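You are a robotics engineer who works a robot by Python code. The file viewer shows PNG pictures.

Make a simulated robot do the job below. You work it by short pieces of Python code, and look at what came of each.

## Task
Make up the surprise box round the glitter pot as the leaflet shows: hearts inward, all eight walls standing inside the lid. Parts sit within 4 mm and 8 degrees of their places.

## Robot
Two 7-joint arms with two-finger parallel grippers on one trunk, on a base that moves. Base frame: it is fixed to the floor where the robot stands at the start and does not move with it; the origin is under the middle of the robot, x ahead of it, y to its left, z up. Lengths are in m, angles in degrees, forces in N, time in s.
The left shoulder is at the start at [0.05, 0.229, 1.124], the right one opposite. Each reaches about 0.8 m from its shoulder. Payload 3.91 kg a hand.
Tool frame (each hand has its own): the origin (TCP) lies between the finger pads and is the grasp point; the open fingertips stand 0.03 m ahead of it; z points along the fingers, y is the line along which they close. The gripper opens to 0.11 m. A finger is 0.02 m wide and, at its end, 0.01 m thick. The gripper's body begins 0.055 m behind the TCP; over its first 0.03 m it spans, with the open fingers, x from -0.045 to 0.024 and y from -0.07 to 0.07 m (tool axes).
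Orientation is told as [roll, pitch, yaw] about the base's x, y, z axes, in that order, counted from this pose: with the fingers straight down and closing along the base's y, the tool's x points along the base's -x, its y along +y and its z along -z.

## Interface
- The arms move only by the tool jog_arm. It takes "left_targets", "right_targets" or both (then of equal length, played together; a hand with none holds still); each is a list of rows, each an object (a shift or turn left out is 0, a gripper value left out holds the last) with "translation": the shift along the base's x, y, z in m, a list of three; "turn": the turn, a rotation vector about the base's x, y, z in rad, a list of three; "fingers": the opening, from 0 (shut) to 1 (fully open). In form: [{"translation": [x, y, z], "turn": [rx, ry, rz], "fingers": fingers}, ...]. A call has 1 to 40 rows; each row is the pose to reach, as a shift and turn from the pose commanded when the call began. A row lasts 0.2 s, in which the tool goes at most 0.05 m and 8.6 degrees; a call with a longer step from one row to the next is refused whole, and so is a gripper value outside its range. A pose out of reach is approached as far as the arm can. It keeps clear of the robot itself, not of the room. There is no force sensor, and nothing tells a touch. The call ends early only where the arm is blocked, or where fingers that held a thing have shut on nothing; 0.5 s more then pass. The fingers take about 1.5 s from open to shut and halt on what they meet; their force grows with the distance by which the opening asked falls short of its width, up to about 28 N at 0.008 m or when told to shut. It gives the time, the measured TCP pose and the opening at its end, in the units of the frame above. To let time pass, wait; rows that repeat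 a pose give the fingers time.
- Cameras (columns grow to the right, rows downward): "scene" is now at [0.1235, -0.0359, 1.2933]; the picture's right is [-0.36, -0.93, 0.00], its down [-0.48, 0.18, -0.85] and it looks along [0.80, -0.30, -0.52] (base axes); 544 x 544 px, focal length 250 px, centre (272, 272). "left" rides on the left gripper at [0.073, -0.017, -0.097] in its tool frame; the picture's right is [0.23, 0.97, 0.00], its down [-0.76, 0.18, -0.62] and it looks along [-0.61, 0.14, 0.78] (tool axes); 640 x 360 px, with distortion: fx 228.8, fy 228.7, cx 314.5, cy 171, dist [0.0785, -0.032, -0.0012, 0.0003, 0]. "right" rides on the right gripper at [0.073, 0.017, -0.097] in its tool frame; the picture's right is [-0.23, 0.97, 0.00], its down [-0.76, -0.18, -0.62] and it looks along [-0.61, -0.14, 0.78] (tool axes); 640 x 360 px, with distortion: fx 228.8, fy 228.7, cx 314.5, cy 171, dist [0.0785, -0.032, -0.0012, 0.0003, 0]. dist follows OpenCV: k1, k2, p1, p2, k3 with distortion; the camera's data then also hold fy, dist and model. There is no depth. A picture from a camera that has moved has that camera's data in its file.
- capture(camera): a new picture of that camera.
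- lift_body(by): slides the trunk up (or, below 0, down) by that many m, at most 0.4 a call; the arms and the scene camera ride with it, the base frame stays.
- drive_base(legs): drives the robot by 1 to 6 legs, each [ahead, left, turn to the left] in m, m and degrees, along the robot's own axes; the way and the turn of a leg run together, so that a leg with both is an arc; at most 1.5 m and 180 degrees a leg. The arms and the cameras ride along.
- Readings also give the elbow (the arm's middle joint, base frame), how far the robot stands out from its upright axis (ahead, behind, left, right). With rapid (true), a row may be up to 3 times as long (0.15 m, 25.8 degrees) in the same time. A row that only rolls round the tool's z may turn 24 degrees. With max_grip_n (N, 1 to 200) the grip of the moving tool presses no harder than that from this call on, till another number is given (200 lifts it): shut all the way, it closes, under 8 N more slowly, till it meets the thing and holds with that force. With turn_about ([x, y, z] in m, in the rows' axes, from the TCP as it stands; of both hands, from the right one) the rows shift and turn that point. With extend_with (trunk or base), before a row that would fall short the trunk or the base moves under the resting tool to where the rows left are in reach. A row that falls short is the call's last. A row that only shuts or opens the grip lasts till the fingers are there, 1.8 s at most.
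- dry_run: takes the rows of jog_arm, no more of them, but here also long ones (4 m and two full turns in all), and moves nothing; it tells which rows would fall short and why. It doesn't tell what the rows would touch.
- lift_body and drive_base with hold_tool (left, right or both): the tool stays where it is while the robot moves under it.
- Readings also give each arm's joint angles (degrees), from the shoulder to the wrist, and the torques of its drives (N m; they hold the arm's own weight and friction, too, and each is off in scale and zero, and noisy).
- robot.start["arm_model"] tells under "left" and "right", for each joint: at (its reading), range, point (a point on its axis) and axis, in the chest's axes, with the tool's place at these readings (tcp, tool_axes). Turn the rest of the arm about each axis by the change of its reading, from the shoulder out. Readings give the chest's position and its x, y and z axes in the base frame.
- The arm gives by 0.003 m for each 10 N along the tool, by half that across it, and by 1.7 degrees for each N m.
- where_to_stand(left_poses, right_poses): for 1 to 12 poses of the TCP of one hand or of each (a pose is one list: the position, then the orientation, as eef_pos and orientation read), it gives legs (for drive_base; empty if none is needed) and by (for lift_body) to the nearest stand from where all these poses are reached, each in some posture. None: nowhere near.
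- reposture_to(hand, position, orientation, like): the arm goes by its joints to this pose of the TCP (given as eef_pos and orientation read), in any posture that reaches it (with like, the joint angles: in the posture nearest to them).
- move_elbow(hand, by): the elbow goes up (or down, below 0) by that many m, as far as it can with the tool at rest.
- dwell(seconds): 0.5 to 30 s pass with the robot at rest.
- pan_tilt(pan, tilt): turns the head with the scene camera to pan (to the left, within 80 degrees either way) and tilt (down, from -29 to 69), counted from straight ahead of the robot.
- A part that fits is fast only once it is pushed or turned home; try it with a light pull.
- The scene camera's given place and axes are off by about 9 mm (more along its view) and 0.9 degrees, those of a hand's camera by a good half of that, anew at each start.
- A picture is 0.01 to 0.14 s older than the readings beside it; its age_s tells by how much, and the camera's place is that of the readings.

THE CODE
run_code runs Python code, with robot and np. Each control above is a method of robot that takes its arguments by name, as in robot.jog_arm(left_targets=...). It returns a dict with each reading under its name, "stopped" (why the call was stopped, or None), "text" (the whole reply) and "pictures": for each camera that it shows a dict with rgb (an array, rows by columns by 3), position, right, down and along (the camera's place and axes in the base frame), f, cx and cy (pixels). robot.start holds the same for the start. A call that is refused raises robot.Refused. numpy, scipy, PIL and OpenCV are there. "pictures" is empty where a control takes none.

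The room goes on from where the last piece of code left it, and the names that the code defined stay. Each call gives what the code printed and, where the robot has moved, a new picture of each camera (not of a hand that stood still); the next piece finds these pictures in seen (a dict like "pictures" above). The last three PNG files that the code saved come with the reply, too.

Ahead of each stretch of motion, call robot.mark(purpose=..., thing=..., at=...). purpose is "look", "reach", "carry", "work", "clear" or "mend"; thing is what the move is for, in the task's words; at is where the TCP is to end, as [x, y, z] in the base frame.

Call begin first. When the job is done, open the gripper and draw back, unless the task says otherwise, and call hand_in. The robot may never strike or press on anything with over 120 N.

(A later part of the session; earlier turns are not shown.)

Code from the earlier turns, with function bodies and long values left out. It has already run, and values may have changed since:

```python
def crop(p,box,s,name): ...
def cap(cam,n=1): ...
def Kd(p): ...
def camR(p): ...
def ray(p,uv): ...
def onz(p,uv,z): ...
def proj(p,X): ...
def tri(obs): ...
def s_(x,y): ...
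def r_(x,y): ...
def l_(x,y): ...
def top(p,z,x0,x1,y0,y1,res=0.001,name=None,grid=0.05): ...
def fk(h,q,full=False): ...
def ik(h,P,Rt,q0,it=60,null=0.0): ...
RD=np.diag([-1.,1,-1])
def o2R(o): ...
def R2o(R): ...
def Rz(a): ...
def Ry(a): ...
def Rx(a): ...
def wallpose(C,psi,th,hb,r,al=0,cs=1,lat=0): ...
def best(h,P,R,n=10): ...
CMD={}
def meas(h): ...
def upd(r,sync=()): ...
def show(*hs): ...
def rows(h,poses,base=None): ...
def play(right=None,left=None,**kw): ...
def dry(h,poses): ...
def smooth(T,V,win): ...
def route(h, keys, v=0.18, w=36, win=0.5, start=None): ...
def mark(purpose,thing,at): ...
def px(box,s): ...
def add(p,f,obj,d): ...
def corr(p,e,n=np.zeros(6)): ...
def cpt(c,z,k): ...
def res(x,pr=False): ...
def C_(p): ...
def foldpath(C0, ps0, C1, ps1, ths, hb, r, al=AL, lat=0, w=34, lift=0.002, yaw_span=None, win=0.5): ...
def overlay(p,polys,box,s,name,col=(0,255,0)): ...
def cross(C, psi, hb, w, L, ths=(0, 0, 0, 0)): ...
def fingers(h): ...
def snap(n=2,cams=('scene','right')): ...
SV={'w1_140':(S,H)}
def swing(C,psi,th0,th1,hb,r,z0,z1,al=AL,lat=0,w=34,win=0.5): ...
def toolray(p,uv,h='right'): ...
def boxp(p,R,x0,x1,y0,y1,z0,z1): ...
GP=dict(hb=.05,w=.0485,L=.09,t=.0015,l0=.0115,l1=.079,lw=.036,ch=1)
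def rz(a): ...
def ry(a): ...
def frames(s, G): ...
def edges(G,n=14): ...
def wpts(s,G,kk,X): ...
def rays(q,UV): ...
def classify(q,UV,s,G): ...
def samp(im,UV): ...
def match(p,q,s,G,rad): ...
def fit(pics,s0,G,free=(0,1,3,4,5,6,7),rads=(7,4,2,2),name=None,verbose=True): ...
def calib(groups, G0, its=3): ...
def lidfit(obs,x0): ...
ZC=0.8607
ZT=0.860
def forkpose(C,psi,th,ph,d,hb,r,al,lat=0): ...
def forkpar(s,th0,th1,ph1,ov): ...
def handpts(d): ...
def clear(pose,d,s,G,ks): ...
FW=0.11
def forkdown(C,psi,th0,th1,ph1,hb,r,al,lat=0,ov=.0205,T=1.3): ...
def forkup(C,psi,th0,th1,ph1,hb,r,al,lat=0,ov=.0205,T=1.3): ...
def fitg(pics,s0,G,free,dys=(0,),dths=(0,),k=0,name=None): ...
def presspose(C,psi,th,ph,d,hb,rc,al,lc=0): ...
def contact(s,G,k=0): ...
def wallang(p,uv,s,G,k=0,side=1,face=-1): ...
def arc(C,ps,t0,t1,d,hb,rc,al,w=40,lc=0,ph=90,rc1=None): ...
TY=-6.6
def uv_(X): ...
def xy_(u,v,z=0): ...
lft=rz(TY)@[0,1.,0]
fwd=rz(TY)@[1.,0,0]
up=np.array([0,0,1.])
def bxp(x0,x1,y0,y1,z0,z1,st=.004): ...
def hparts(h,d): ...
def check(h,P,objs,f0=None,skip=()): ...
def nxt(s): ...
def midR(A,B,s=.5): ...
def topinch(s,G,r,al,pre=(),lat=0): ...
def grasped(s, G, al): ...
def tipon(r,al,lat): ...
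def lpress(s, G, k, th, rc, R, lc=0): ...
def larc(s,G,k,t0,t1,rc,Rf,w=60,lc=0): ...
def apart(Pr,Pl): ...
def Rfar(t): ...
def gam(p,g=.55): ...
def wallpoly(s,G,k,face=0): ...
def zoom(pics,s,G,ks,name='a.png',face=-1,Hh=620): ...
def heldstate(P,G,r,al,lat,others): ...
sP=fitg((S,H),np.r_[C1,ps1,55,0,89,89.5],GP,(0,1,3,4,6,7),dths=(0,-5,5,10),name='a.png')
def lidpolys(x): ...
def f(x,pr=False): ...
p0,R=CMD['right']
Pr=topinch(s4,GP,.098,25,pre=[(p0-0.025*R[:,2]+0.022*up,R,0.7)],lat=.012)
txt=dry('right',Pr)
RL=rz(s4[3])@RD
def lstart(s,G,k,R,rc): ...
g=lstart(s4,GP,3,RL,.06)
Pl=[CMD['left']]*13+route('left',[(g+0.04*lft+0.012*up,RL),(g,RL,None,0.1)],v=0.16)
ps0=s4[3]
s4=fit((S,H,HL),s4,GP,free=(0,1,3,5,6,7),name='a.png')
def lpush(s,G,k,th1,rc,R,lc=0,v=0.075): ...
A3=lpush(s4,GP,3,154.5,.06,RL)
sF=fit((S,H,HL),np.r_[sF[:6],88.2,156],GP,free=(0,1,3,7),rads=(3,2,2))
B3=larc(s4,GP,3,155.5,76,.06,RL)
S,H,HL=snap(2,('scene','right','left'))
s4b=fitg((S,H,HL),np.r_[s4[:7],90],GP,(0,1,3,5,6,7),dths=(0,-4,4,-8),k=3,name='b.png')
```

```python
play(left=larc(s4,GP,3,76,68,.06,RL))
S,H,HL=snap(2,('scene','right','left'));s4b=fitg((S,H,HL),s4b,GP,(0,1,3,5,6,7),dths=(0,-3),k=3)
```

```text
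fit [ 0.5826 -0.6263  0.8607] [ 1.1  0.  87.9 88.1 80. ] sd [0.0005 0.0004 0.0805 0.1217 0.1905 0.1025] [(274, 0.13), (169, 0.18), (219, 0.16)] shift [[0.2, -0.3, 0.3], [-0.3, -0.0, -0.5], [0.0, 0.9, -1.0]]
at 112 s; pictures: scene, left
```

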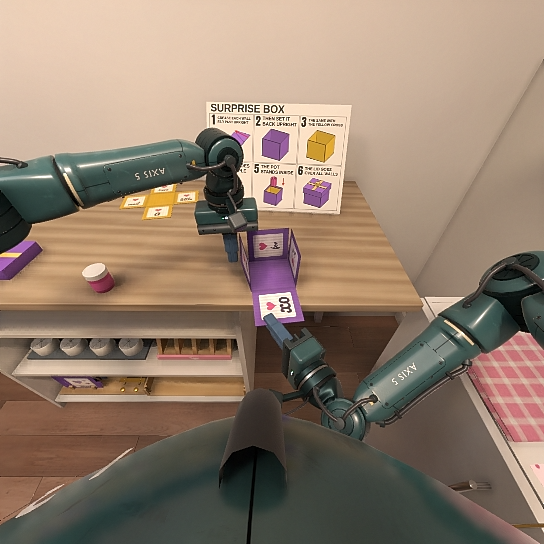

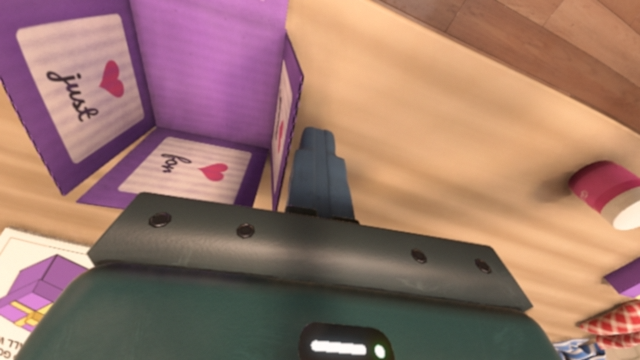

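```python
def crease(s,G,k,t_from,th1,rc,R,t_back=69,guess=90,free=(0,1,3,5,6,7),thing='wall',hold=0):
    A=larc(s,G,k,t_from,th1,rc,R,w=70);mark('work',thing,A[-1][0]);play(left=A+[A[-1]]*hold);show('left')
    pics=snap(2,('scene','right','left'));t=s.copy();t[4+k]=th1;sF=fitg(pics,t,G,(0,1,3,4+k),dths=(0,-3),k=k);zoom(pics,sF,G,[k],Hh=450)
    Bk=larc(s,G,k,th1,t_back,rc,R,w=70);mark('work',thing,Bk[-1][0]);play(left=Bk)
    pics=snap(2,('scene','right','left'));t[4+k]=guess;return fitg(pics,t,G,free,dths=(0,-4,4,-8),k=k)
s4b=crease(s4b,GP,3,68,167.5,.06,RL,thing='third wall of the purple cross',hold=2)
```

```text
left [ 0.5838 -0.6246  0.9047] [0.1, 0.1, 1.3] w 0.0 err mm [ 1.3 -0.   0.2] deg [ 0.1  0.1 -0.1] 
  q [88.3, 5.6, -93.0, 62.9, -90.0, 86.5, -114.8] tq [13.07, -1.85, 3.66, -0.88, 0.25, -0.33, 0.27] t 114.9 chest [0.0501, -0.5608, 1.1257]
fit [ 0.5818 -0.6264  0.8607] [  1.1   0.   87.9  88.1 164.8] sd [0.0005 0.0004 0.08   0.4671] [(169, 0.12), (143, 0.2), (118, 0.23)] shift [[0.2, -0.2, 0.1], [-0.3, 0.1, -0.7], [0.0, 1.0, -0.4]]
fit [ 0.5819 -0.6267  0.8607] [ 1.1  0.  87.9 88.  87. ] sd [0.0005 0.0004 0.0864 0.1225 0.1957 0.2722] [(216, 0.13), (156, 0.16), (143, 0.18)] shift [[0.3, -0.2, 0.1], [-0.2, 0.4, -0.6], [0.4, 1.2, -0.5]]
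at 117 s; pictures: scene, a.png
```

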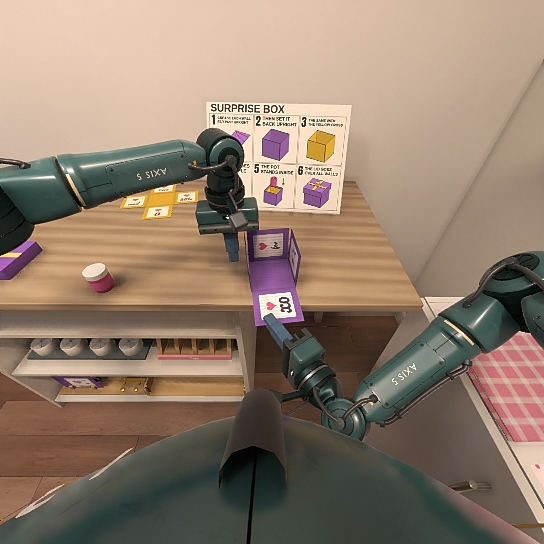

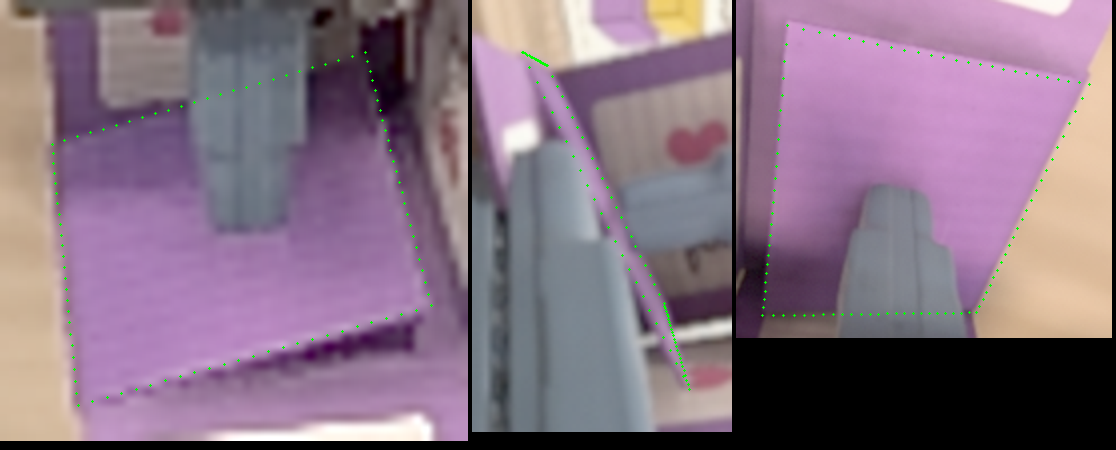

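```python
s4b=crease(s4b,GP,3,69,165,.06,RL,t_back=74,thing='third wall of the purple cross',hold=15)
```

```text
left [ 0.5826 -0.6251  0.9084] [0.0, 0.1, 1.3] w 0.0 err mm [ 0.8 -0.7  1.4] deg [-0.   0.1 -0.1] 
  q [88.3, 5.4, -92.5, 62.9, -90.2, 86.9, -114.6] tq [14.7, -0.87, 4.87, -1.14, 0.26, 0.14, 0.21] t 122.1 chest [0.0505, -0.561, 1.1256]
fit [ 0.5821 -0.6256  0.8607] [  1.1   0.   87.9  88.  164.5] sd [0.0005 0.0004 0.0791 0.3855] [(169, 0.13), (138, 0.17), (120, 0.17)] shift [[-0.0, -0.2, 0.2], [0.7, 0.0, -0.6], [0.0, 0.1, 0.2]]
fit [ 0.5823 -0.6257  0.8607] [ 1.   0.  87.8 88.  95.2] sd [0.0005 0.0004 0.0892 0.121  0.199  0.1726] [(230, 0.13), (136, 0.15), (158, 0.17)] shift [[-0.0, -0.3, 0.1], [0.6, 0.0, -0.5], [0.0, 0.6, -0.5]]
at 124 s; pictures: scene, left, a.png
```

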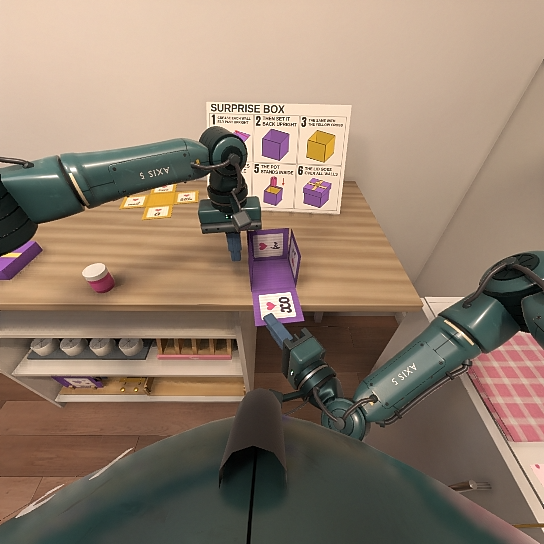

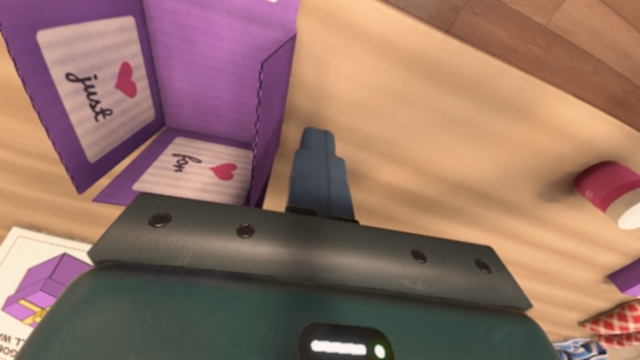

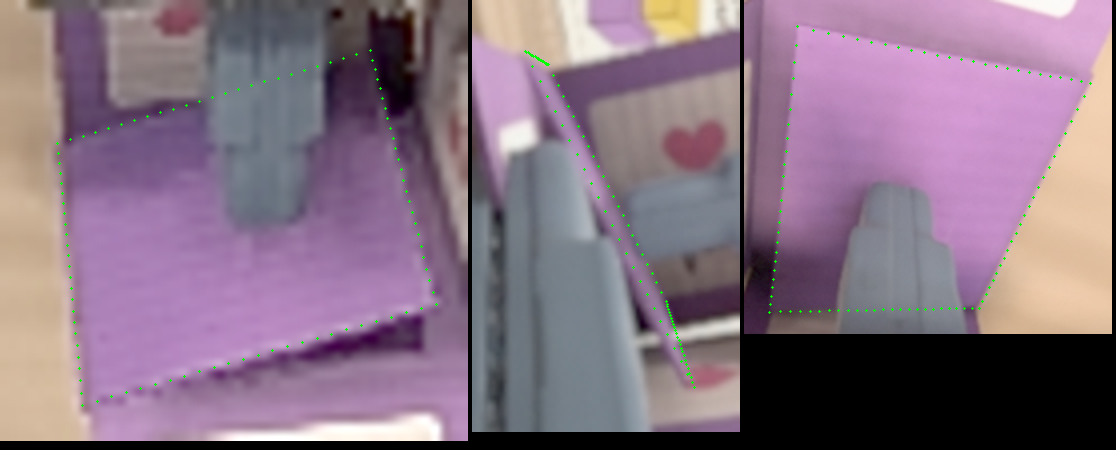

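```python
def inpose(s,G,k,x,h,R): # closed left fingertips: centre x inward of hinge k, tip h above it
    return s[:3]+rz(s[3]+90*k)@[-G['hb']+x,0,h]-R@[0,0,.03],R
s4=s4b.copy()
P=route('left',[inpose(s4,GP,3,-.016,.104,RL),inpose(s4,GP,3,.028,.104,RL),inpose(s4,GP,3,.030,.078,RL),(*inpose(s4,GP,3,.0095,.078,RL),None,.04)],v=.12,win=.3);check('left',P[:-3],[(s4,GP)])
mark('work','third wall of the purple cross',P[-1][0]);play(left=P);show('left')
pics=snap(2,('scene','right','left'));fitg(pics,np.r_[s4[:7],89],GP,(0,1,3,7),dths=(0,3),k=3)
play(left=[inpose(s4,GP,3,.016,.078,RL),inpose(s4,GP,3,.023,.078,RL)])
pics=snap(2,('scene','right','left'));s4b=fitg(pics,np.r_[s4[:7],90],GP,(0,1,3,5,6,7),dths=(0,3),k=3)
```

```text
6 rows {'f+:o0w3': (7.9, 5), 'f-:o0w3': (13.3, 2)}
left [ 0.5822 -0.585   0.9707] [0.0, 0.0, 1.3] w 0.0 err mm [0.7 0.2 2. ] deg [ 0.   0.  -0.1] 
  q [93.8, 13.2, -89.4, 70.9, -87.0, 92.6, -114.3] tq [14.61, -0.64, 5.18, -0.88, 0.15, 0.12, 0.21] t 126.5 chest [0.0505, -0.561, 1.1256]
fit [ 0.582  -0.626   0.8607] [ 1.1  0.  87.8 88.  89.6] sd [0.0005 0.0004 0.0862 0.142 ] [(191, 0.13), (144, 0.19), (208, 0.19)] shift [[0.1, -0.2, 0.1], [0.6, 0.3, -0.7], [0.3, 0.8, -0.1]]
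fit [ 0.5826 -0.6257  0.8607] [ 1.1  0.  87.8 88.2 89.6] sd [0.0005 0.0004 0.0841 0.1084 0.217  0.1454] [(199, 0.15), (136, 0.21), (218, 0.16)] shift [[-0.1, -0.3, 0.3], [0.6, 0.1, -0.3], [0.2, 0.3, -0.5]]
at 127 s; pictures: scene, left
```

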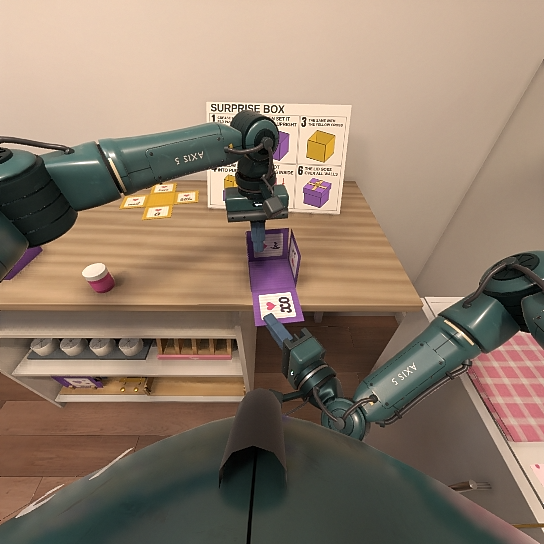

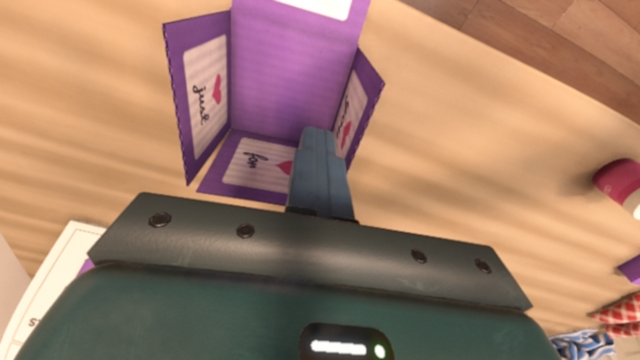

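```python
s4=s4b.copy();pl,Rl=CMD['left'];WAIT=xy_(.10,.14,.14)
Pl=route('left',[(pl+0.04*up,Rl),(WAIT,Rl)],v=0.2,win=.3);check('left',Pl,[(s4,GP)])
r_w,lat=grasped(s4,GP,25)
C0=CMD['right'][0]-(wallpose([0,0,0],ps0,0,.05,r_w,25,1,lat)[0]);C1=xy_(.095,-.14,ZC-ZT);ps1=-96.6
F=foldpath(C0,ps0,C1,ps1,[0,126],.05,r_w,25,lat,w=39,lift=.0007,yaw_span=(8,124),win=.4)
F=F+[F[-1]]*5+swing(C1,ps1,126,76,.05,r_w,.0007,0,al=25,lat=lat,w=39,win=.4)
hs=heldstate(F,GP,r_w,25,lat,s4[5:8]);check('right',F,[(hs,GP)],0,skip=[(0,0)])
mark('clear','third wall of the purple cross',WAIT);play(left=Pl)
pics=snap(2,('scene','right'));t=fit(pics,s4,GP,free=(0,1,3,5,6,7));assert t[7]<90.3
txt=dry('right',F);print(txt);assert 'every' in txt
```

```text
8 rows {'f+:o0w3': (12.8, 0)}
TCP on wall [-0.0994  0.0119 -0.0003]
37 rows {'f+:o0w3': (16.0, 27), 'f-:o0w3': (16.0, 21), 'body:o0w1': (2.5, 27), 'body:o0w2': (5.2, 22), 'f+:o0w2': (14.8, 27)}
fit [ 0.5823 -0.6257  0.8607] [ 1.   0.  87.7 87.5 89.9] sd [0.0008 0.0006 0.1084 0.1976 0.5421 0.2648] [(228, 0.13), (168, 0.15)] shift [[-0.1, -0.3, 0.1], [0.7, -0.0, -0.4]]
every row is in reach
at 129 s; pictures: scene, left
```

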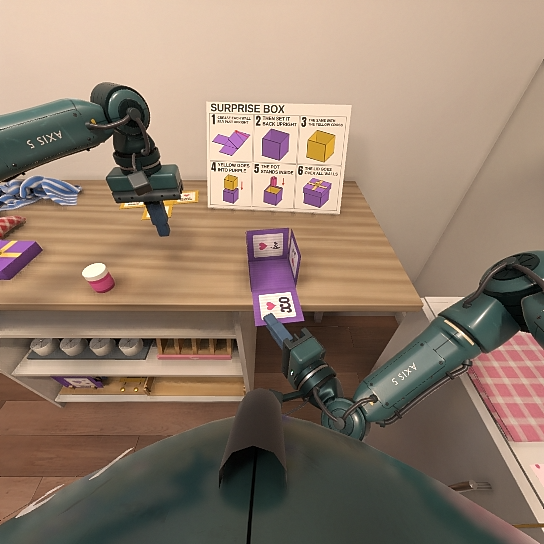

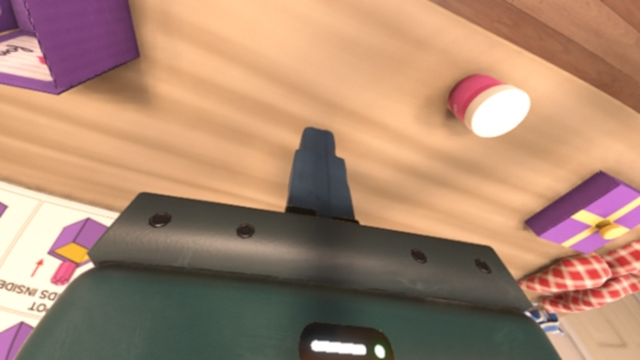

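```python
F=foldpath(C0,ps0,C1,ps1,[0,84],.05,r_w,25,lat,w=36,lift=.0007,yaw_span=(5,84),win=.5)
txt=dry('right',F);print(txt);assert 'every' in txt
mark('work','fourth wall of the purple cross',F[-1][0]);play(right=F);show()
pics=snap(2,('scene','right','left'));sP=fitg(pics,np.r_[C1,ps1,84,s4[5:8]],GP,(0,1,3,4,5,6,7),name='a.png')
```

```text
every row is in reach
right [ 0.5968 -0.6271  0.96  ] [6.5, 24.7, 176.2] w 0.0006 err mm [ 0.4 -1.2 -0.2] deg [0.1 0.1 0.1] 
  q [74.8, 7.1, -68.2, 82.0, 45.7, -101.6, -118.5] tq [14.87, -1.51, 5.38, 2.43, -0.18, 0.07, -0.02] t 133.9 chest [0.0505, -0.5612, 1.126]
fit [ 0.5782 -0.6862  0.8607] [-96.4  84.   87.7  87.5  89.5] sd [0.0005 0.0005 0.1091 0.2115 0.5289 0.1698 0.1047] [(138, 0.1), (193, 0.14), (12, 0.08)] shift [[-0.0, 0.0, -0.1], [0.1, -0.1, -0.2], [0.1, -0.1, 0.0]]
at 134 s; pictures: scene, right, a.png
```

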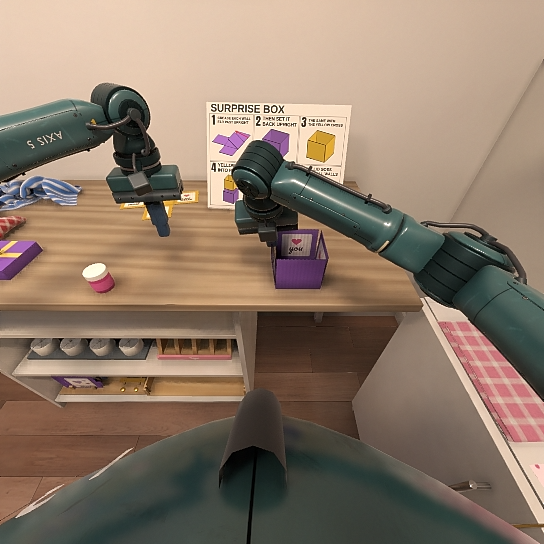

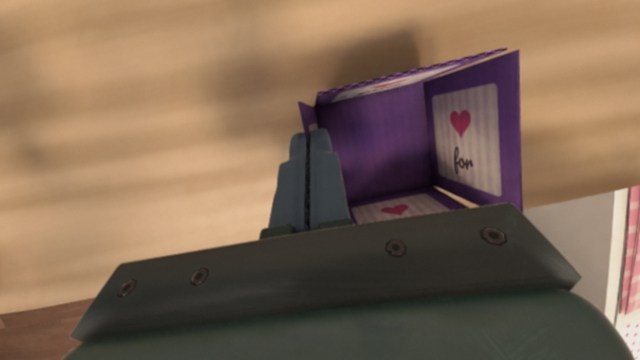

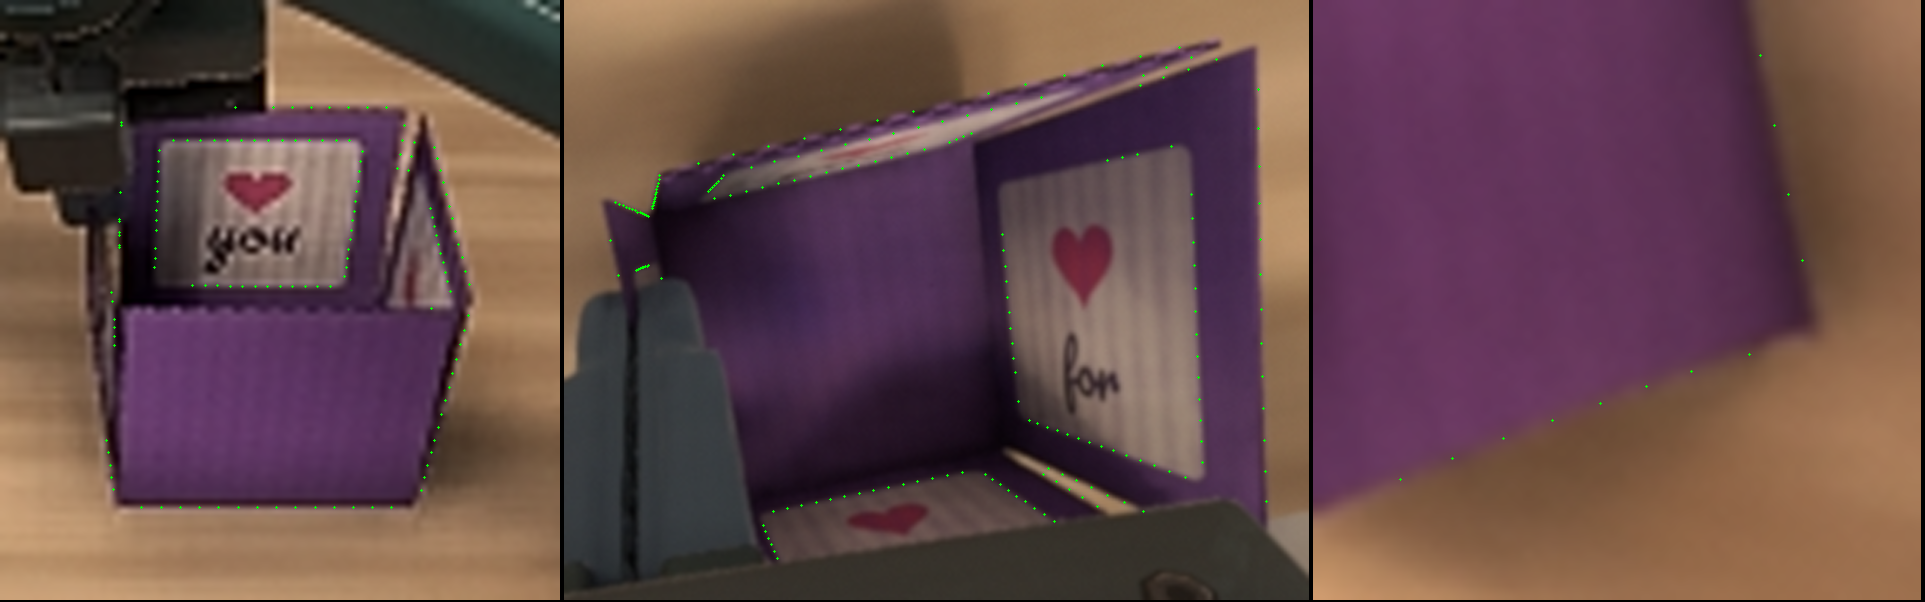

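```python
F=swing(C1,ps1,84,121,.05,r_w,.0007,0.0007,al=25,lat=lat,w=39,win=.4)
F=F+[F[-1]]*7+swing(C1,ps1,121,70,.05,r_w,.0007,0,al=25,lat=lat,w=39,win=.4)
txt=dry('right',F);print(txt);assert 'every' in txt;assert apart(F,[CMD['left']])>.03
mark('work','fourth wall of the purple cross',F[-1][0]);play(right=F)
mark('clear','fourth wall of the purple cross',F[-1][0]);play(right=[(*F[-1],.45)]);show()
pics=snap(2,('scene','right'));sP=fitg(pics,np.r_[sP[:4],62,sP[5:8]],GP,(0,1,3,4,5,6,7),dths=(0,-5,5),name='a.png')
def stoppose(s,G,ph=135,al=15,gap=.001,low=.003):
    R=wallpose([0,0,0],s[3],ph,0,0,al,1)[1];B=rz(s[3]);Q=np.array([[x,y,.03] for x in(-.01,.01) for y in(-.01,.01)])@R.T@B
    i=Q[:,0].argmin();off=np.array([G['hb']+.0008+gap-Q[i,0],-Q[i,1],low-Q[:,2].min()]);print('contact height',off[2]+Q[i,2]);return s[:3]+B@off,R
def tostop(s,G):
    g,Rs=stoppose(s,G);p0,R=CMD['right'];B=rz(s[3]);L=G['L'];hb=G['hb']
    k1=p0-0.012*R[:,2]+0.035*up;k2=s[:3]+B@[hb+.03,0,L+.045];k3=g+B@[.022,0,.03]
    return route('right',[(k1,R,None),(k2,midR(R,Rs,.7),0.0),(k3,Rs,0.0),(g+B@[.008,0,.001],Rs,0.0,.08),(g,Rs,0.0,.03)],v=.16,w=39,win=.4)
Pr=tostop(sP,GP);check('right',Pr[:-4],[(sP,GP)]);print(dry('right',Pr))
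RL=rz(sP[3]+90)@RD;apart([Pr[-1]],larc(sP,GP,0,90,165,.055,RL))
```

```text
every row is in reach
hands apart 0.037 22
right [ 0.5986 -0.603   0.9532] [21.8, 23.2, -177.5] w 0.0492 err mm [-0.5 -0.5 -0.9] deg [0.1 0.2 0.1] 
  q [79.1, -3.0, -76.2, 70.2, 43.2, -107.0, -121.2] tq [15.18, -0.96, 5.18, 2.4, -0.37, -0.1, 0.06] t 139.8 chest [0.0506, -0.5611, 1.1259]
fit [ 0.5765 -0.6854  0.8607] [-97.   62.1  87.7  86.9  89.6] sd [0.0006 0.0006 0.1029 0.1594 0.2947 0.2115 0.1106] [(204, 0.13), (255, 0.19)] shift [[-0.1, 0.0, -0.2], [-0.1, -0.3, 0.5]]
contact height 0.01714213562373095
12 rows {'f+:o0w2': (11.4, 8), 'f+:o0w3': (16.6, 0), 'f-:o0w0': (6.6, 1), 'f-:o0w2': (9.4, 9)}
every row is in reach
hands apart 0.011 8
at 140 s; pictures: scene, right, a.png
```

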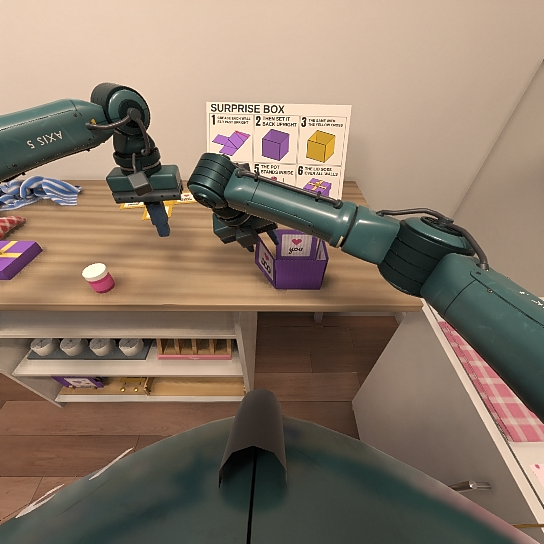

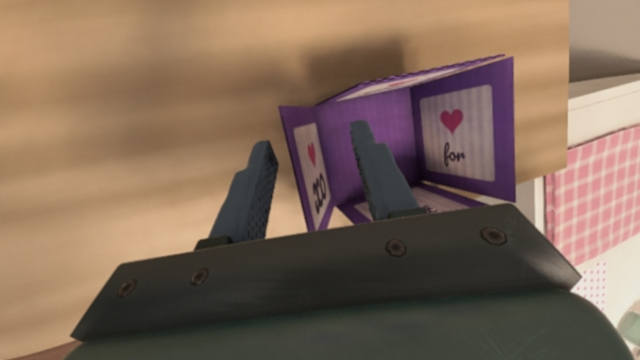

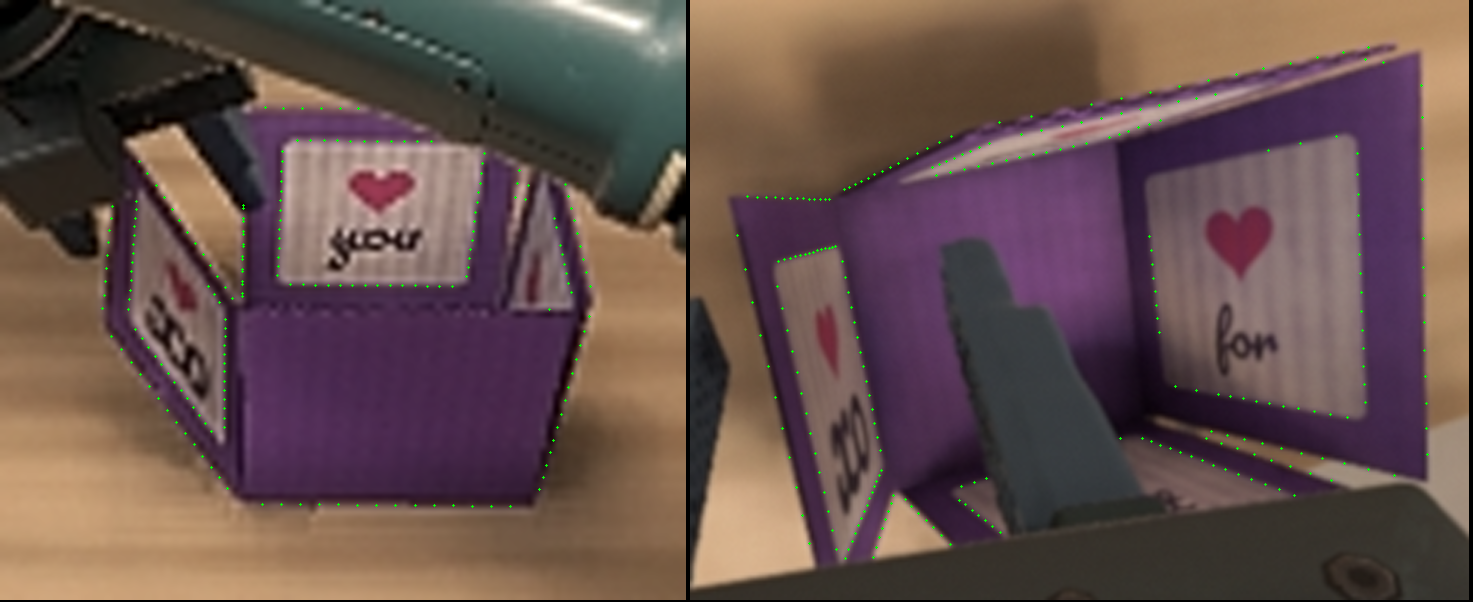

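```python
from scipy.spatial import cKDTree
def apart(Pr,Pl,dr=.04,dl=0.):
    n=max(len(Pr),len(Pl));A=np.vstack(list(hparts('right',dr).values()))[::5];B=np.vstack(list(hparts('left',dl).values()))[::5];ds=[]
    for i in range(n):
        a=Pr[min(i,len(Pr)-1)];b=Pl[min(i,len(Pl)-1)];ds.append(cKDTree(a[0]+A@a[1].T).query(b[0]+B@b[1].T)[0].min())
    print('hands apart',round(min(ds),3),int(np.argmin(ds)));return min(ds)
def tostop(s,G):
    g,Rs=stoppose(s,G,ph=132);p0,R=CMD['right'];B=rz(s[3]);L=G['L'];hb=G['hb']
    k1=p0-0.022*R[:,2]+0.03*up;k2=s[:3]+B@[hb+.04,0,L+.05];k3=g+B@[.025,0,.03]
    return route('right',[(k1,R,None),(k2,midR(R,Rs,.7),0.0),(k3,Rs,0.0),(g+B@[.008,0,.001],Rs,0.0,.08),(g,Rs,0.0,.03)],v=.16,w=39,win=.4)
Pr=tostop(sP,GP);check('right',Pr[:-4],[(sP,GP)]);apart([Pr[-1]],larc(sP,GP,0,90,165,.055,RL),0,0)
g=lstart(sP,GP,0,RL,.055)-0.008*up
Pl=[CMD['left']]*7+route('left',[(g+0.04*lft+0.015*up,RL),(g,RL,None,0.1)],v=0.16);check('left',Pl,[(sP,GP)]);assert apart(Pr,Pl)>.03
mark('reach','purple box, as a stop behind the opposite wall',Pr[-1][0])
play(right=Pr,left=Pl);show('right','left')
pics=snap(2,('scene','right','left'));sP=fit(pics,sP,GP,name='a.png')
A=lpush(sP,GP,0,164,.055,RL);check('left',A,[(sP,GP)],skip=[(0,0)]);print(dry('left',A))
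```

```text
contact height 0.016382612127177166
12 rows {'f+:o0w2': (17.2, 6), 'f+:o0w3': (17.2, 0), 'f-:o0w0': (8.8, 1), 'f-:o0w2': (16.7, 8)}
hands apart 0.027 8
16 rows {'f-:o0w0': (7.1, 15)}
hands apart 0.037 0
right [ 0.5689 -0.7671  0.8931] [-42.8, 11.1, 162.6] w 0.0 err mm [ 0.4 -1.7 -0.7] deg [-0.2  0.  -0.2] 
  q [49.4, 42.7, -48.2, 92.9, 84.9, -64.0, -140.3] tq [13.67, 2.18, 5.97, 3.23, 0.49, 0.5, -0.03] t 143.4 chest [0.0496, -0.5613, 1.1234]
left [ 0.5924 -0.5713  0.9375] [-0.2, 0.1, -6.8] w 0.0 err mm [ 1.8 -0.1 -0.2] deg [-0.2  0.1  0.2] 
  q [90.6, 14.8, -90.3, 70.4, -89.2, 89.9, -124.7] tq [14.31, -0.76, 4.76, -0.42, 0.14, 0.09, 0.19] t 143.4 chest [0.0496, -0.5613, 1.1234]
fit [ 0.5768 -0.6855  0.8607] [-96.9  62.   87.6  87.   89.8] sd [0.0004 0.0005 0.0967 0.1249 0.5132 0.1911 0.137 ] [(248, 0.09), (34, 0.09), (217, 0.13)] shift [[-0.0, -0.0, 0.0], [-0.2, 0.4, -0.1], [-0.1, 0.7, -0.5]]
11 rows {'f+:tab': (16.6, 10), 'f-:tab': (16.6, 10), 'body:o0w3': (11.8, 10), 'body:o0w2': (13.2, 10)}
every row is in reach
at 143 s; pictures: scene, right, left
```

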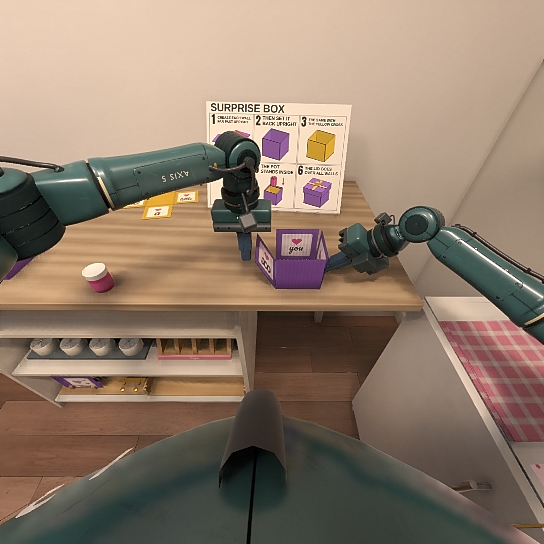

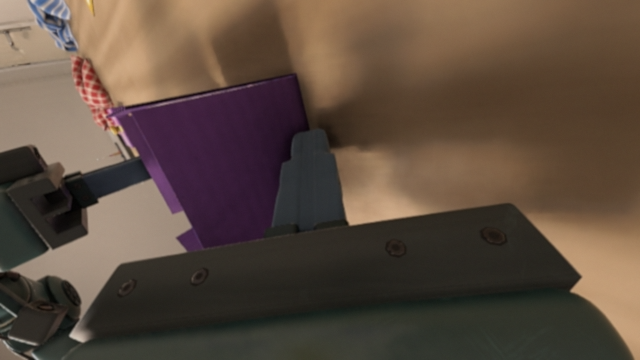

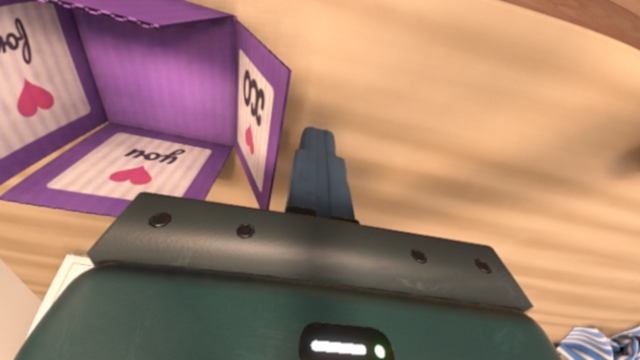

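```python
A=lpush(sP,GP,0,135,.055,RL)
mark('work','fourth wall of the purple cross',lpress(sP,GP,0,164,.055,RL)[0]);play(left=A);show('left')
pics=snap(2,('scene','right','left'));sF=fitg(pics,np.r_[sP[:4],132,sP[5],93,sP[7]],GP,(0,1,3,4,5,6,7),dys=(0,.003,.006),dths=(0,-4),name='a.png')
```

```text
left [ 0.5799 -0.6649  0.9306] [-0.2, 0.1, -6.8] w 0.0 err mm [ 0.5 -1.   0.4] deg [-0.2  0.1  0.2] 
  q [89.8, -1.9, -90.6, 55.1, -89.6, 89.3, -123.3] tq [14.26, -0.64, 4.1, -0.91, 0.15, 0.09, 0.14] t 145.7 chest [0.0495, -0.5612, 1.1234]
fit [ 0.5771 -0.6888  0.8607] [-97.1 133.2  87.6  90.6  89.8] sd [0.0005 0.0005 0.1327 0.3912 0.12   0.151  0.2089] [(114, 0.13), (28, 0.14), (125, 0.2)] shift [[-0.0, -0.0, 0.0], [-0.1, 0.2, -0.2], [0.0, 0.9, -1.0]]
at 146 s; pictures: scene, left, a.png
```

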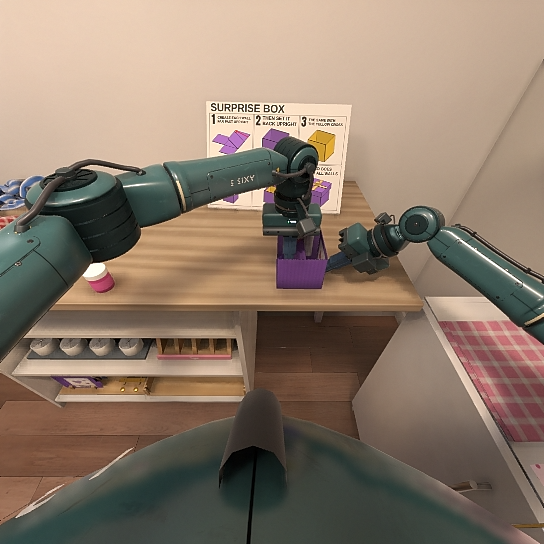

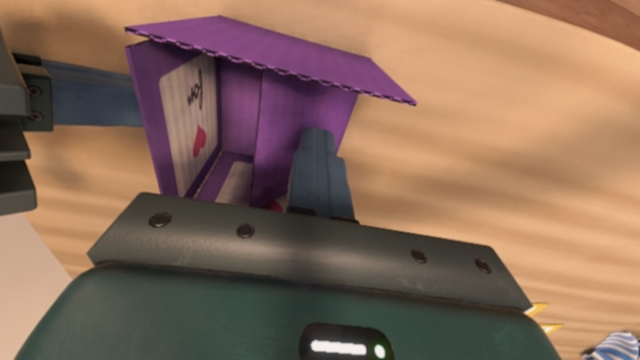

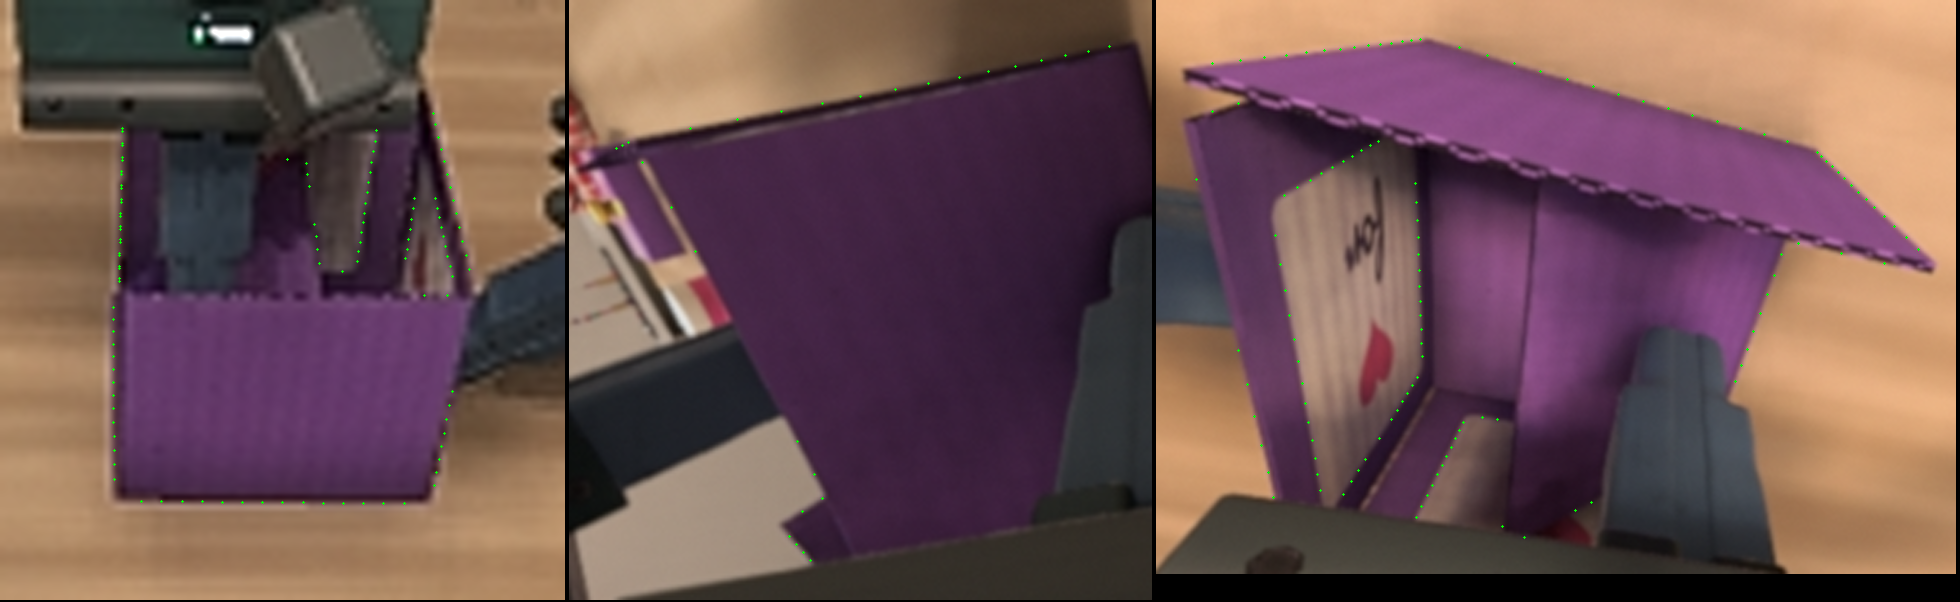

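```python
A=larc(sF,GP,0,133,164.6,.055,RL);txt=dry('left',A);print(txt);assert 'every' in txt
play(left=A+[A[-1]]*23);show('left')
pics=snap(2,('scene','right','left'));t=fitg(pics,np.r_[sF[:4],164,sF[5:8]],GP,(0,1,3,4,5,6,7))
Bk=larc(sF,GP,0,164.6,72,.055,RL,w=65);mark('work','fourth wall of the purple cross',Bk[-1][0]);play(left=Bk)
pics=snap(2,('scene','right','left'));sP=fitg(pics,np.r_[sF[:4],92,sF[5:8]],GP,(0,1,3,4,5,6,7),dths=(0,-4,4),name='a.png')
```

```text
every row is in reach
left [ 0.5785 -0.6817  0.9076] [-0.2, 0.1, -6.8] w 0.0 err mm [ 0.5 -0.1  1.5] deg [-0.2  0.1  0.2] 
  q [87.6, -5.8, -91.7, 50.2, -90.6, 87.1, -124.3] tq [14.77, -1.62, 3.76, -0.71, 0.15, 0.1, 0.21] t 151.4 chest [0.0496, -0.5612, 1.1234]
fit [ 0.5772 -0.6919  0.8607] [-97.8 164.3  87.4  97.5  89.7] sd [0.0004 0.0005 0.133  0.4079 0.1116 0.1389 0.1985] [(72, 0.13), (32, 0.18), (106, 0.14)] shift [[0.3, 0.0, -0.0], [-0.0, 0.1, -0.3], [0.5, 0.7, -0.7]]
fit [ 0.5774 -0.6894  0.8607] [-97.7  94.9  87.2  92.9  89.7] sd [0.0005 0.0006 0.1408 0.1802 2.2231 0.141  0.1535] [(152, 0.11), (35, 0.24), (134, 0.15)] shift [[-0.1, -0.1, -0.1], [-0.2, 0.3, -0.1], [-0.1, 1.0, -0.9]]
at 154 s; pictures: scene, left, a.png
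```

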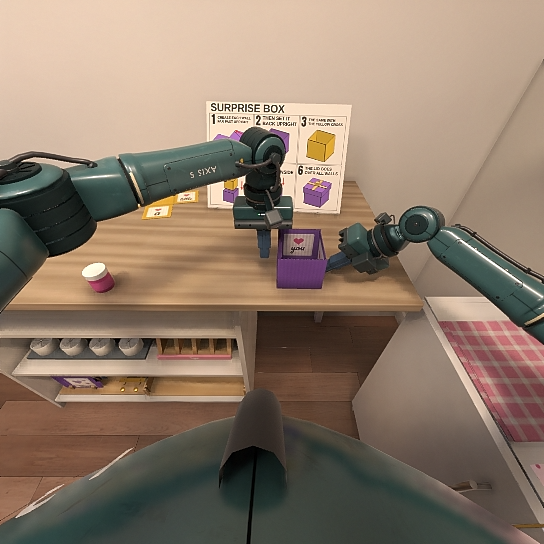

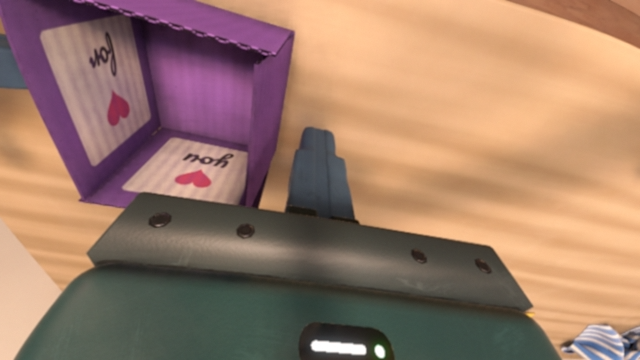

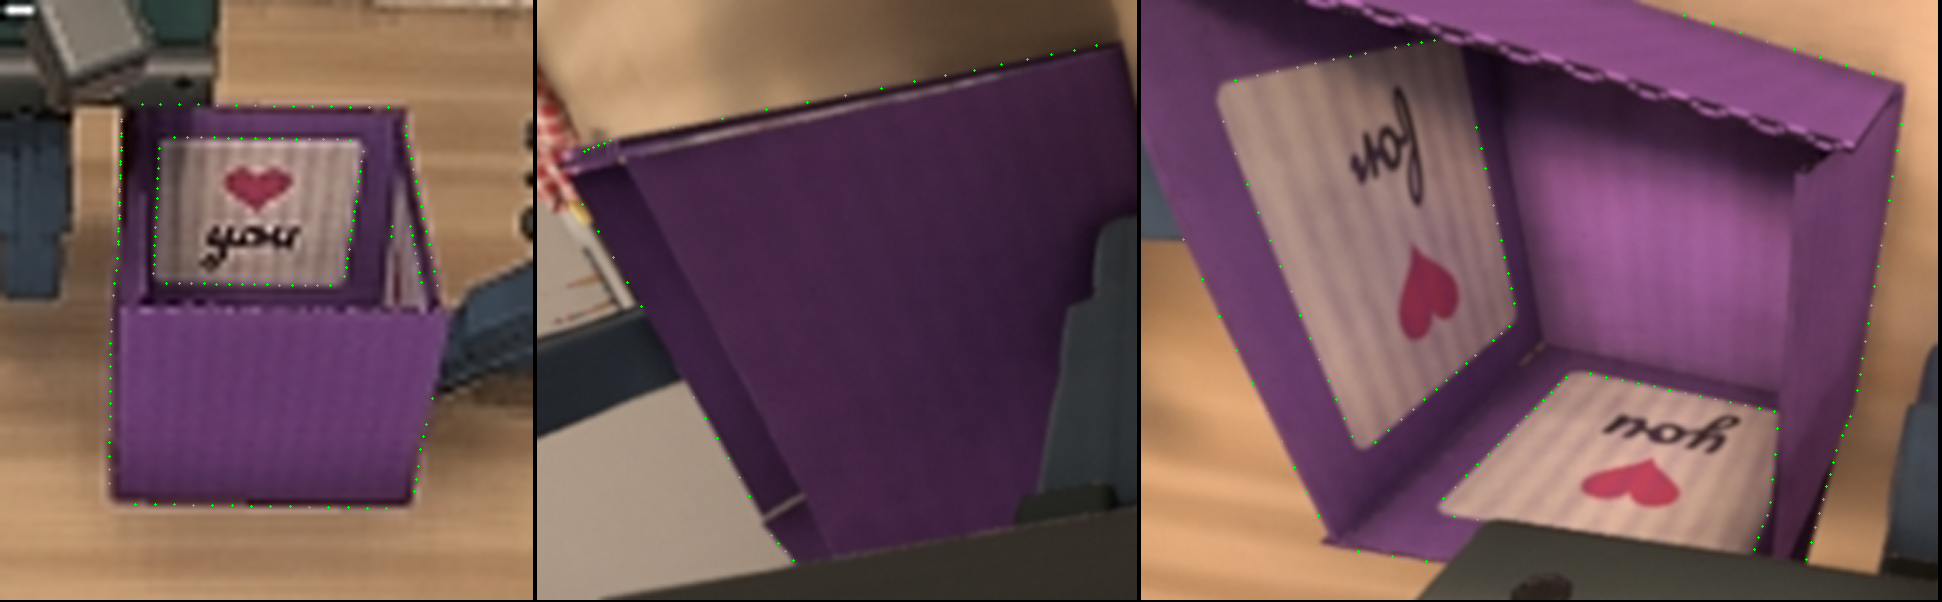

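```python
pr,Rr=CMD['right'];Rp=wallpose([0,0,0],TY,0,0,0,35,1)[1]
PARK=xy_(-.085,-.25,.16)
Pr=route('right',[(pr-0.035*lft+0.03*up,Rr,0.0),(pr-0.05*lft+0.11*up-0.06*fwd,midR(Rr,Rp,.25),0.1),(PARK,midR(Rr,Rp,.75),0.4)],w=39);check('right',Pr[2:],[(sP,GP)]);txt=dry('right',Pr);print(txt);assert 'every' in txt
RL=rz(sP[3]+90)@RD
Pl=route('left',[(*inpose(sP,GP,0,-.02,.108,RL),0.0),(*inpose(sP,GP,0,.012,.108,RL),0.0),(*inpose(sP,GP,0,.05,.106,RL),.3),(*inpose(sP,GP,0,.05,.078,RL),.5,.06)],v=.1,win=.3);check('left',Pl,[(sP,GP)]);apart(Pr,Pl,0,.05)
mark('work','fourth wall of the purple cross',Pl[-1][0]);play(right=Pr,left=Pl);show('left')
pics=snap(2,('scene','left'));sP=fitg(pics,sP,GP,(0,1,3,4,5,6,7),dths=(0,-2),k=2);print('hand in box',rz(-sP[3])@(meas('left')[0]-sP[:3]))
```

```text
17 rows {}
right hand would fall short: row 13, 14, 15, 16, 17, 18, 19 (row 13: joint 4 at its end (1 is at the shoulder); short by 0.004 m and 2.0 degrees; the last pose is in reach with the trunk moved by 0.15 m; with extend_with the robot looks for a place from which the rows are in reach)
Traceback (most recent call last):
  File "code57", line 3, in <module>
    Pr=route('right',[(pr-0.035*lft+0.03*up,Rr,0.0),(pr-0.05*lft+0.11*up-0.06*fwd,midR(Rr,Rp,.25),0.1),(PARK,midR(Rr,Rp,.75),0.4)],w=39);check('right',Pr[2:],[(sP,GP)]);txt=dry('right',Pr);print(txt);assert 'every' in txt
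                                                                                                                                                                                                               ^^^^^^^^^^^^^^
AssertionError
at 154 s; pictures: scene
```

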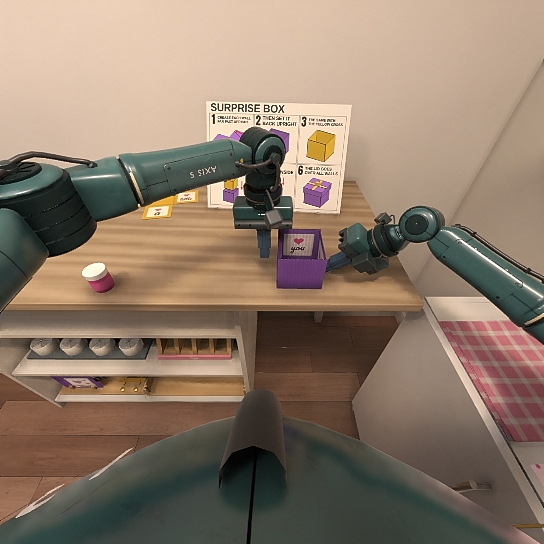

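```python
PARK=xy_(-.01,-.28,.17)
Pr=route('right',[(pr-0.035*lft+0.03*up,Rr,0.0),(PARK,midR(Rr,Rp,.3),0.4)],w=39);check('right',Pr[2:],[(sP,GP)]);txt=dry('right',Pr);print(txt);assert 'every' in txt
RL=rz(sP[3]+90)@RD
Pl=route('left',[(*inpose(sP,GP,0,-.02,.108,RL),0.0),(*inpose(sP,GP,0,.012,.108,RL),0.0),(*inpose(sP,GP,0,.05,.106,RL),.3),(*inpose(sP,GP,0,.05,.078,RL),.5,.06)],v=.1,win=.3);check('left',Pl,[(sP,GP)]);assert apart(Pr,Pl,0,.05)>.03
mark('work','fourth wall of the purple cross',Pl[-1][0]);play(right=Pr,left=Pl);show('left')
pics=snap(2,('scene','left','right'));sP=fitg(pics,sP,GP,(0,1,3,4,5,6,7),dths=(0,-2),k=2);print('hand in box',rz(-sP[3])@(meas('left')[0]-sP[:3]))
```

```text
8 rows {}
every row is in reach
11 rows {'f+:o0w0': (4.1, 10), 'f-:o0w0': (17.4, 1), 'f-:o0w2': (7.3, 10)}
hands apart 0.078 7
left [ 0.58   -0.6898  0.9684] [-0.1, 0.1, -7.7] w 0.0552 err mm [ 2.6 -0.4 -0.3] deg [-0.1  0.1  0. ] 
  q [93.6, -7.8, -89.0, 47.3, -87.6, 92.8, -126.1] tq [14.74, -0.21, 3.57, -1.04, 0.14, 0.09, 0.17] t 156.5 chest [0.0496, -0.5612, 1.1234]
fit [ 0.5774 -0.689   0.8607] [-97.6  95.3  87.8  90.3  90.2] sd [0.0005 0.0005 0.155  0.1946 0.1417 0.161  0.2523] [(117, 0.11), (174, 0.24), (65, 0.15)] shift [[-0.2, -0.0, 0.0], [0.5, 0.8, -0.8], [0.5, 0.3, -0.5]]
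hand in box [0.0004 0.0027 0.1077]
at 156 s; pictures: scene, right, left
```

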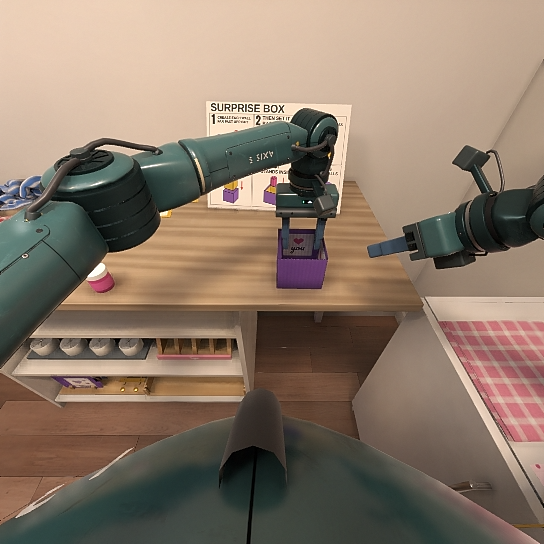

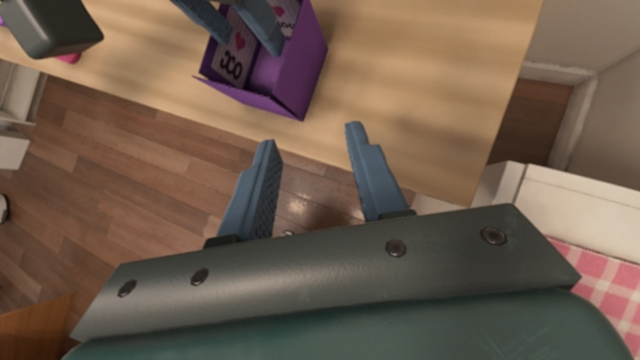

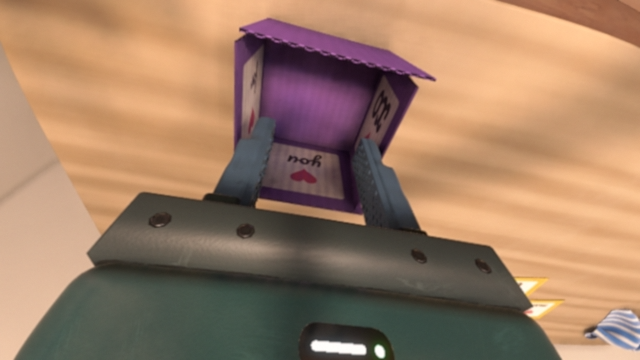

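```python
pl,Rl=CMD['left']
play(left=[(pl,Rl,.062/FW),(pl,Rl,.069/FW),(pl,Rl,.075/FW),(pl,Rl,.0795/FW)]);show('left')
pics=snap(2,('scene','left','right'));sP=fitg(pics,np.r_[sP[:4],90.5,sP[5:8]],GP,(0,1,3,4,5,6,7),name='a.png')
```

```text
left [ 0.58   -0.6896  0.9681] [-0.1, 0.1, -7.7] w 0.0792 err mm [ 2.6 -0.2 -0.6] deg [-0.1  0.1  0. ] 
  q [93.6, -7.8, -89.0, 47.4, -87.6, 92.8, -126.1] tq [14.89, -0.98, 3.59, -1.37, 0.2, 0.17, 0.25] t 157.6 chest [0.0496, -0.5612, 1.1234]
fit [ 0.5773 -0.689   0.8607] [-97.6  89.8  87.8  89.4  90.1] sd [0.0005 0.0005 0.1422 0.1751 0.1381 0.1645 0.2306] [(74, 0.1), (190, 0.22), (81, 0.17)] shift [[-0.2, -0.0, 0.1], [0.5, 0.8, -0.9], [0.5, 0.2, -0.5]]
at 158 s; pictures: scene, left, a.png
```

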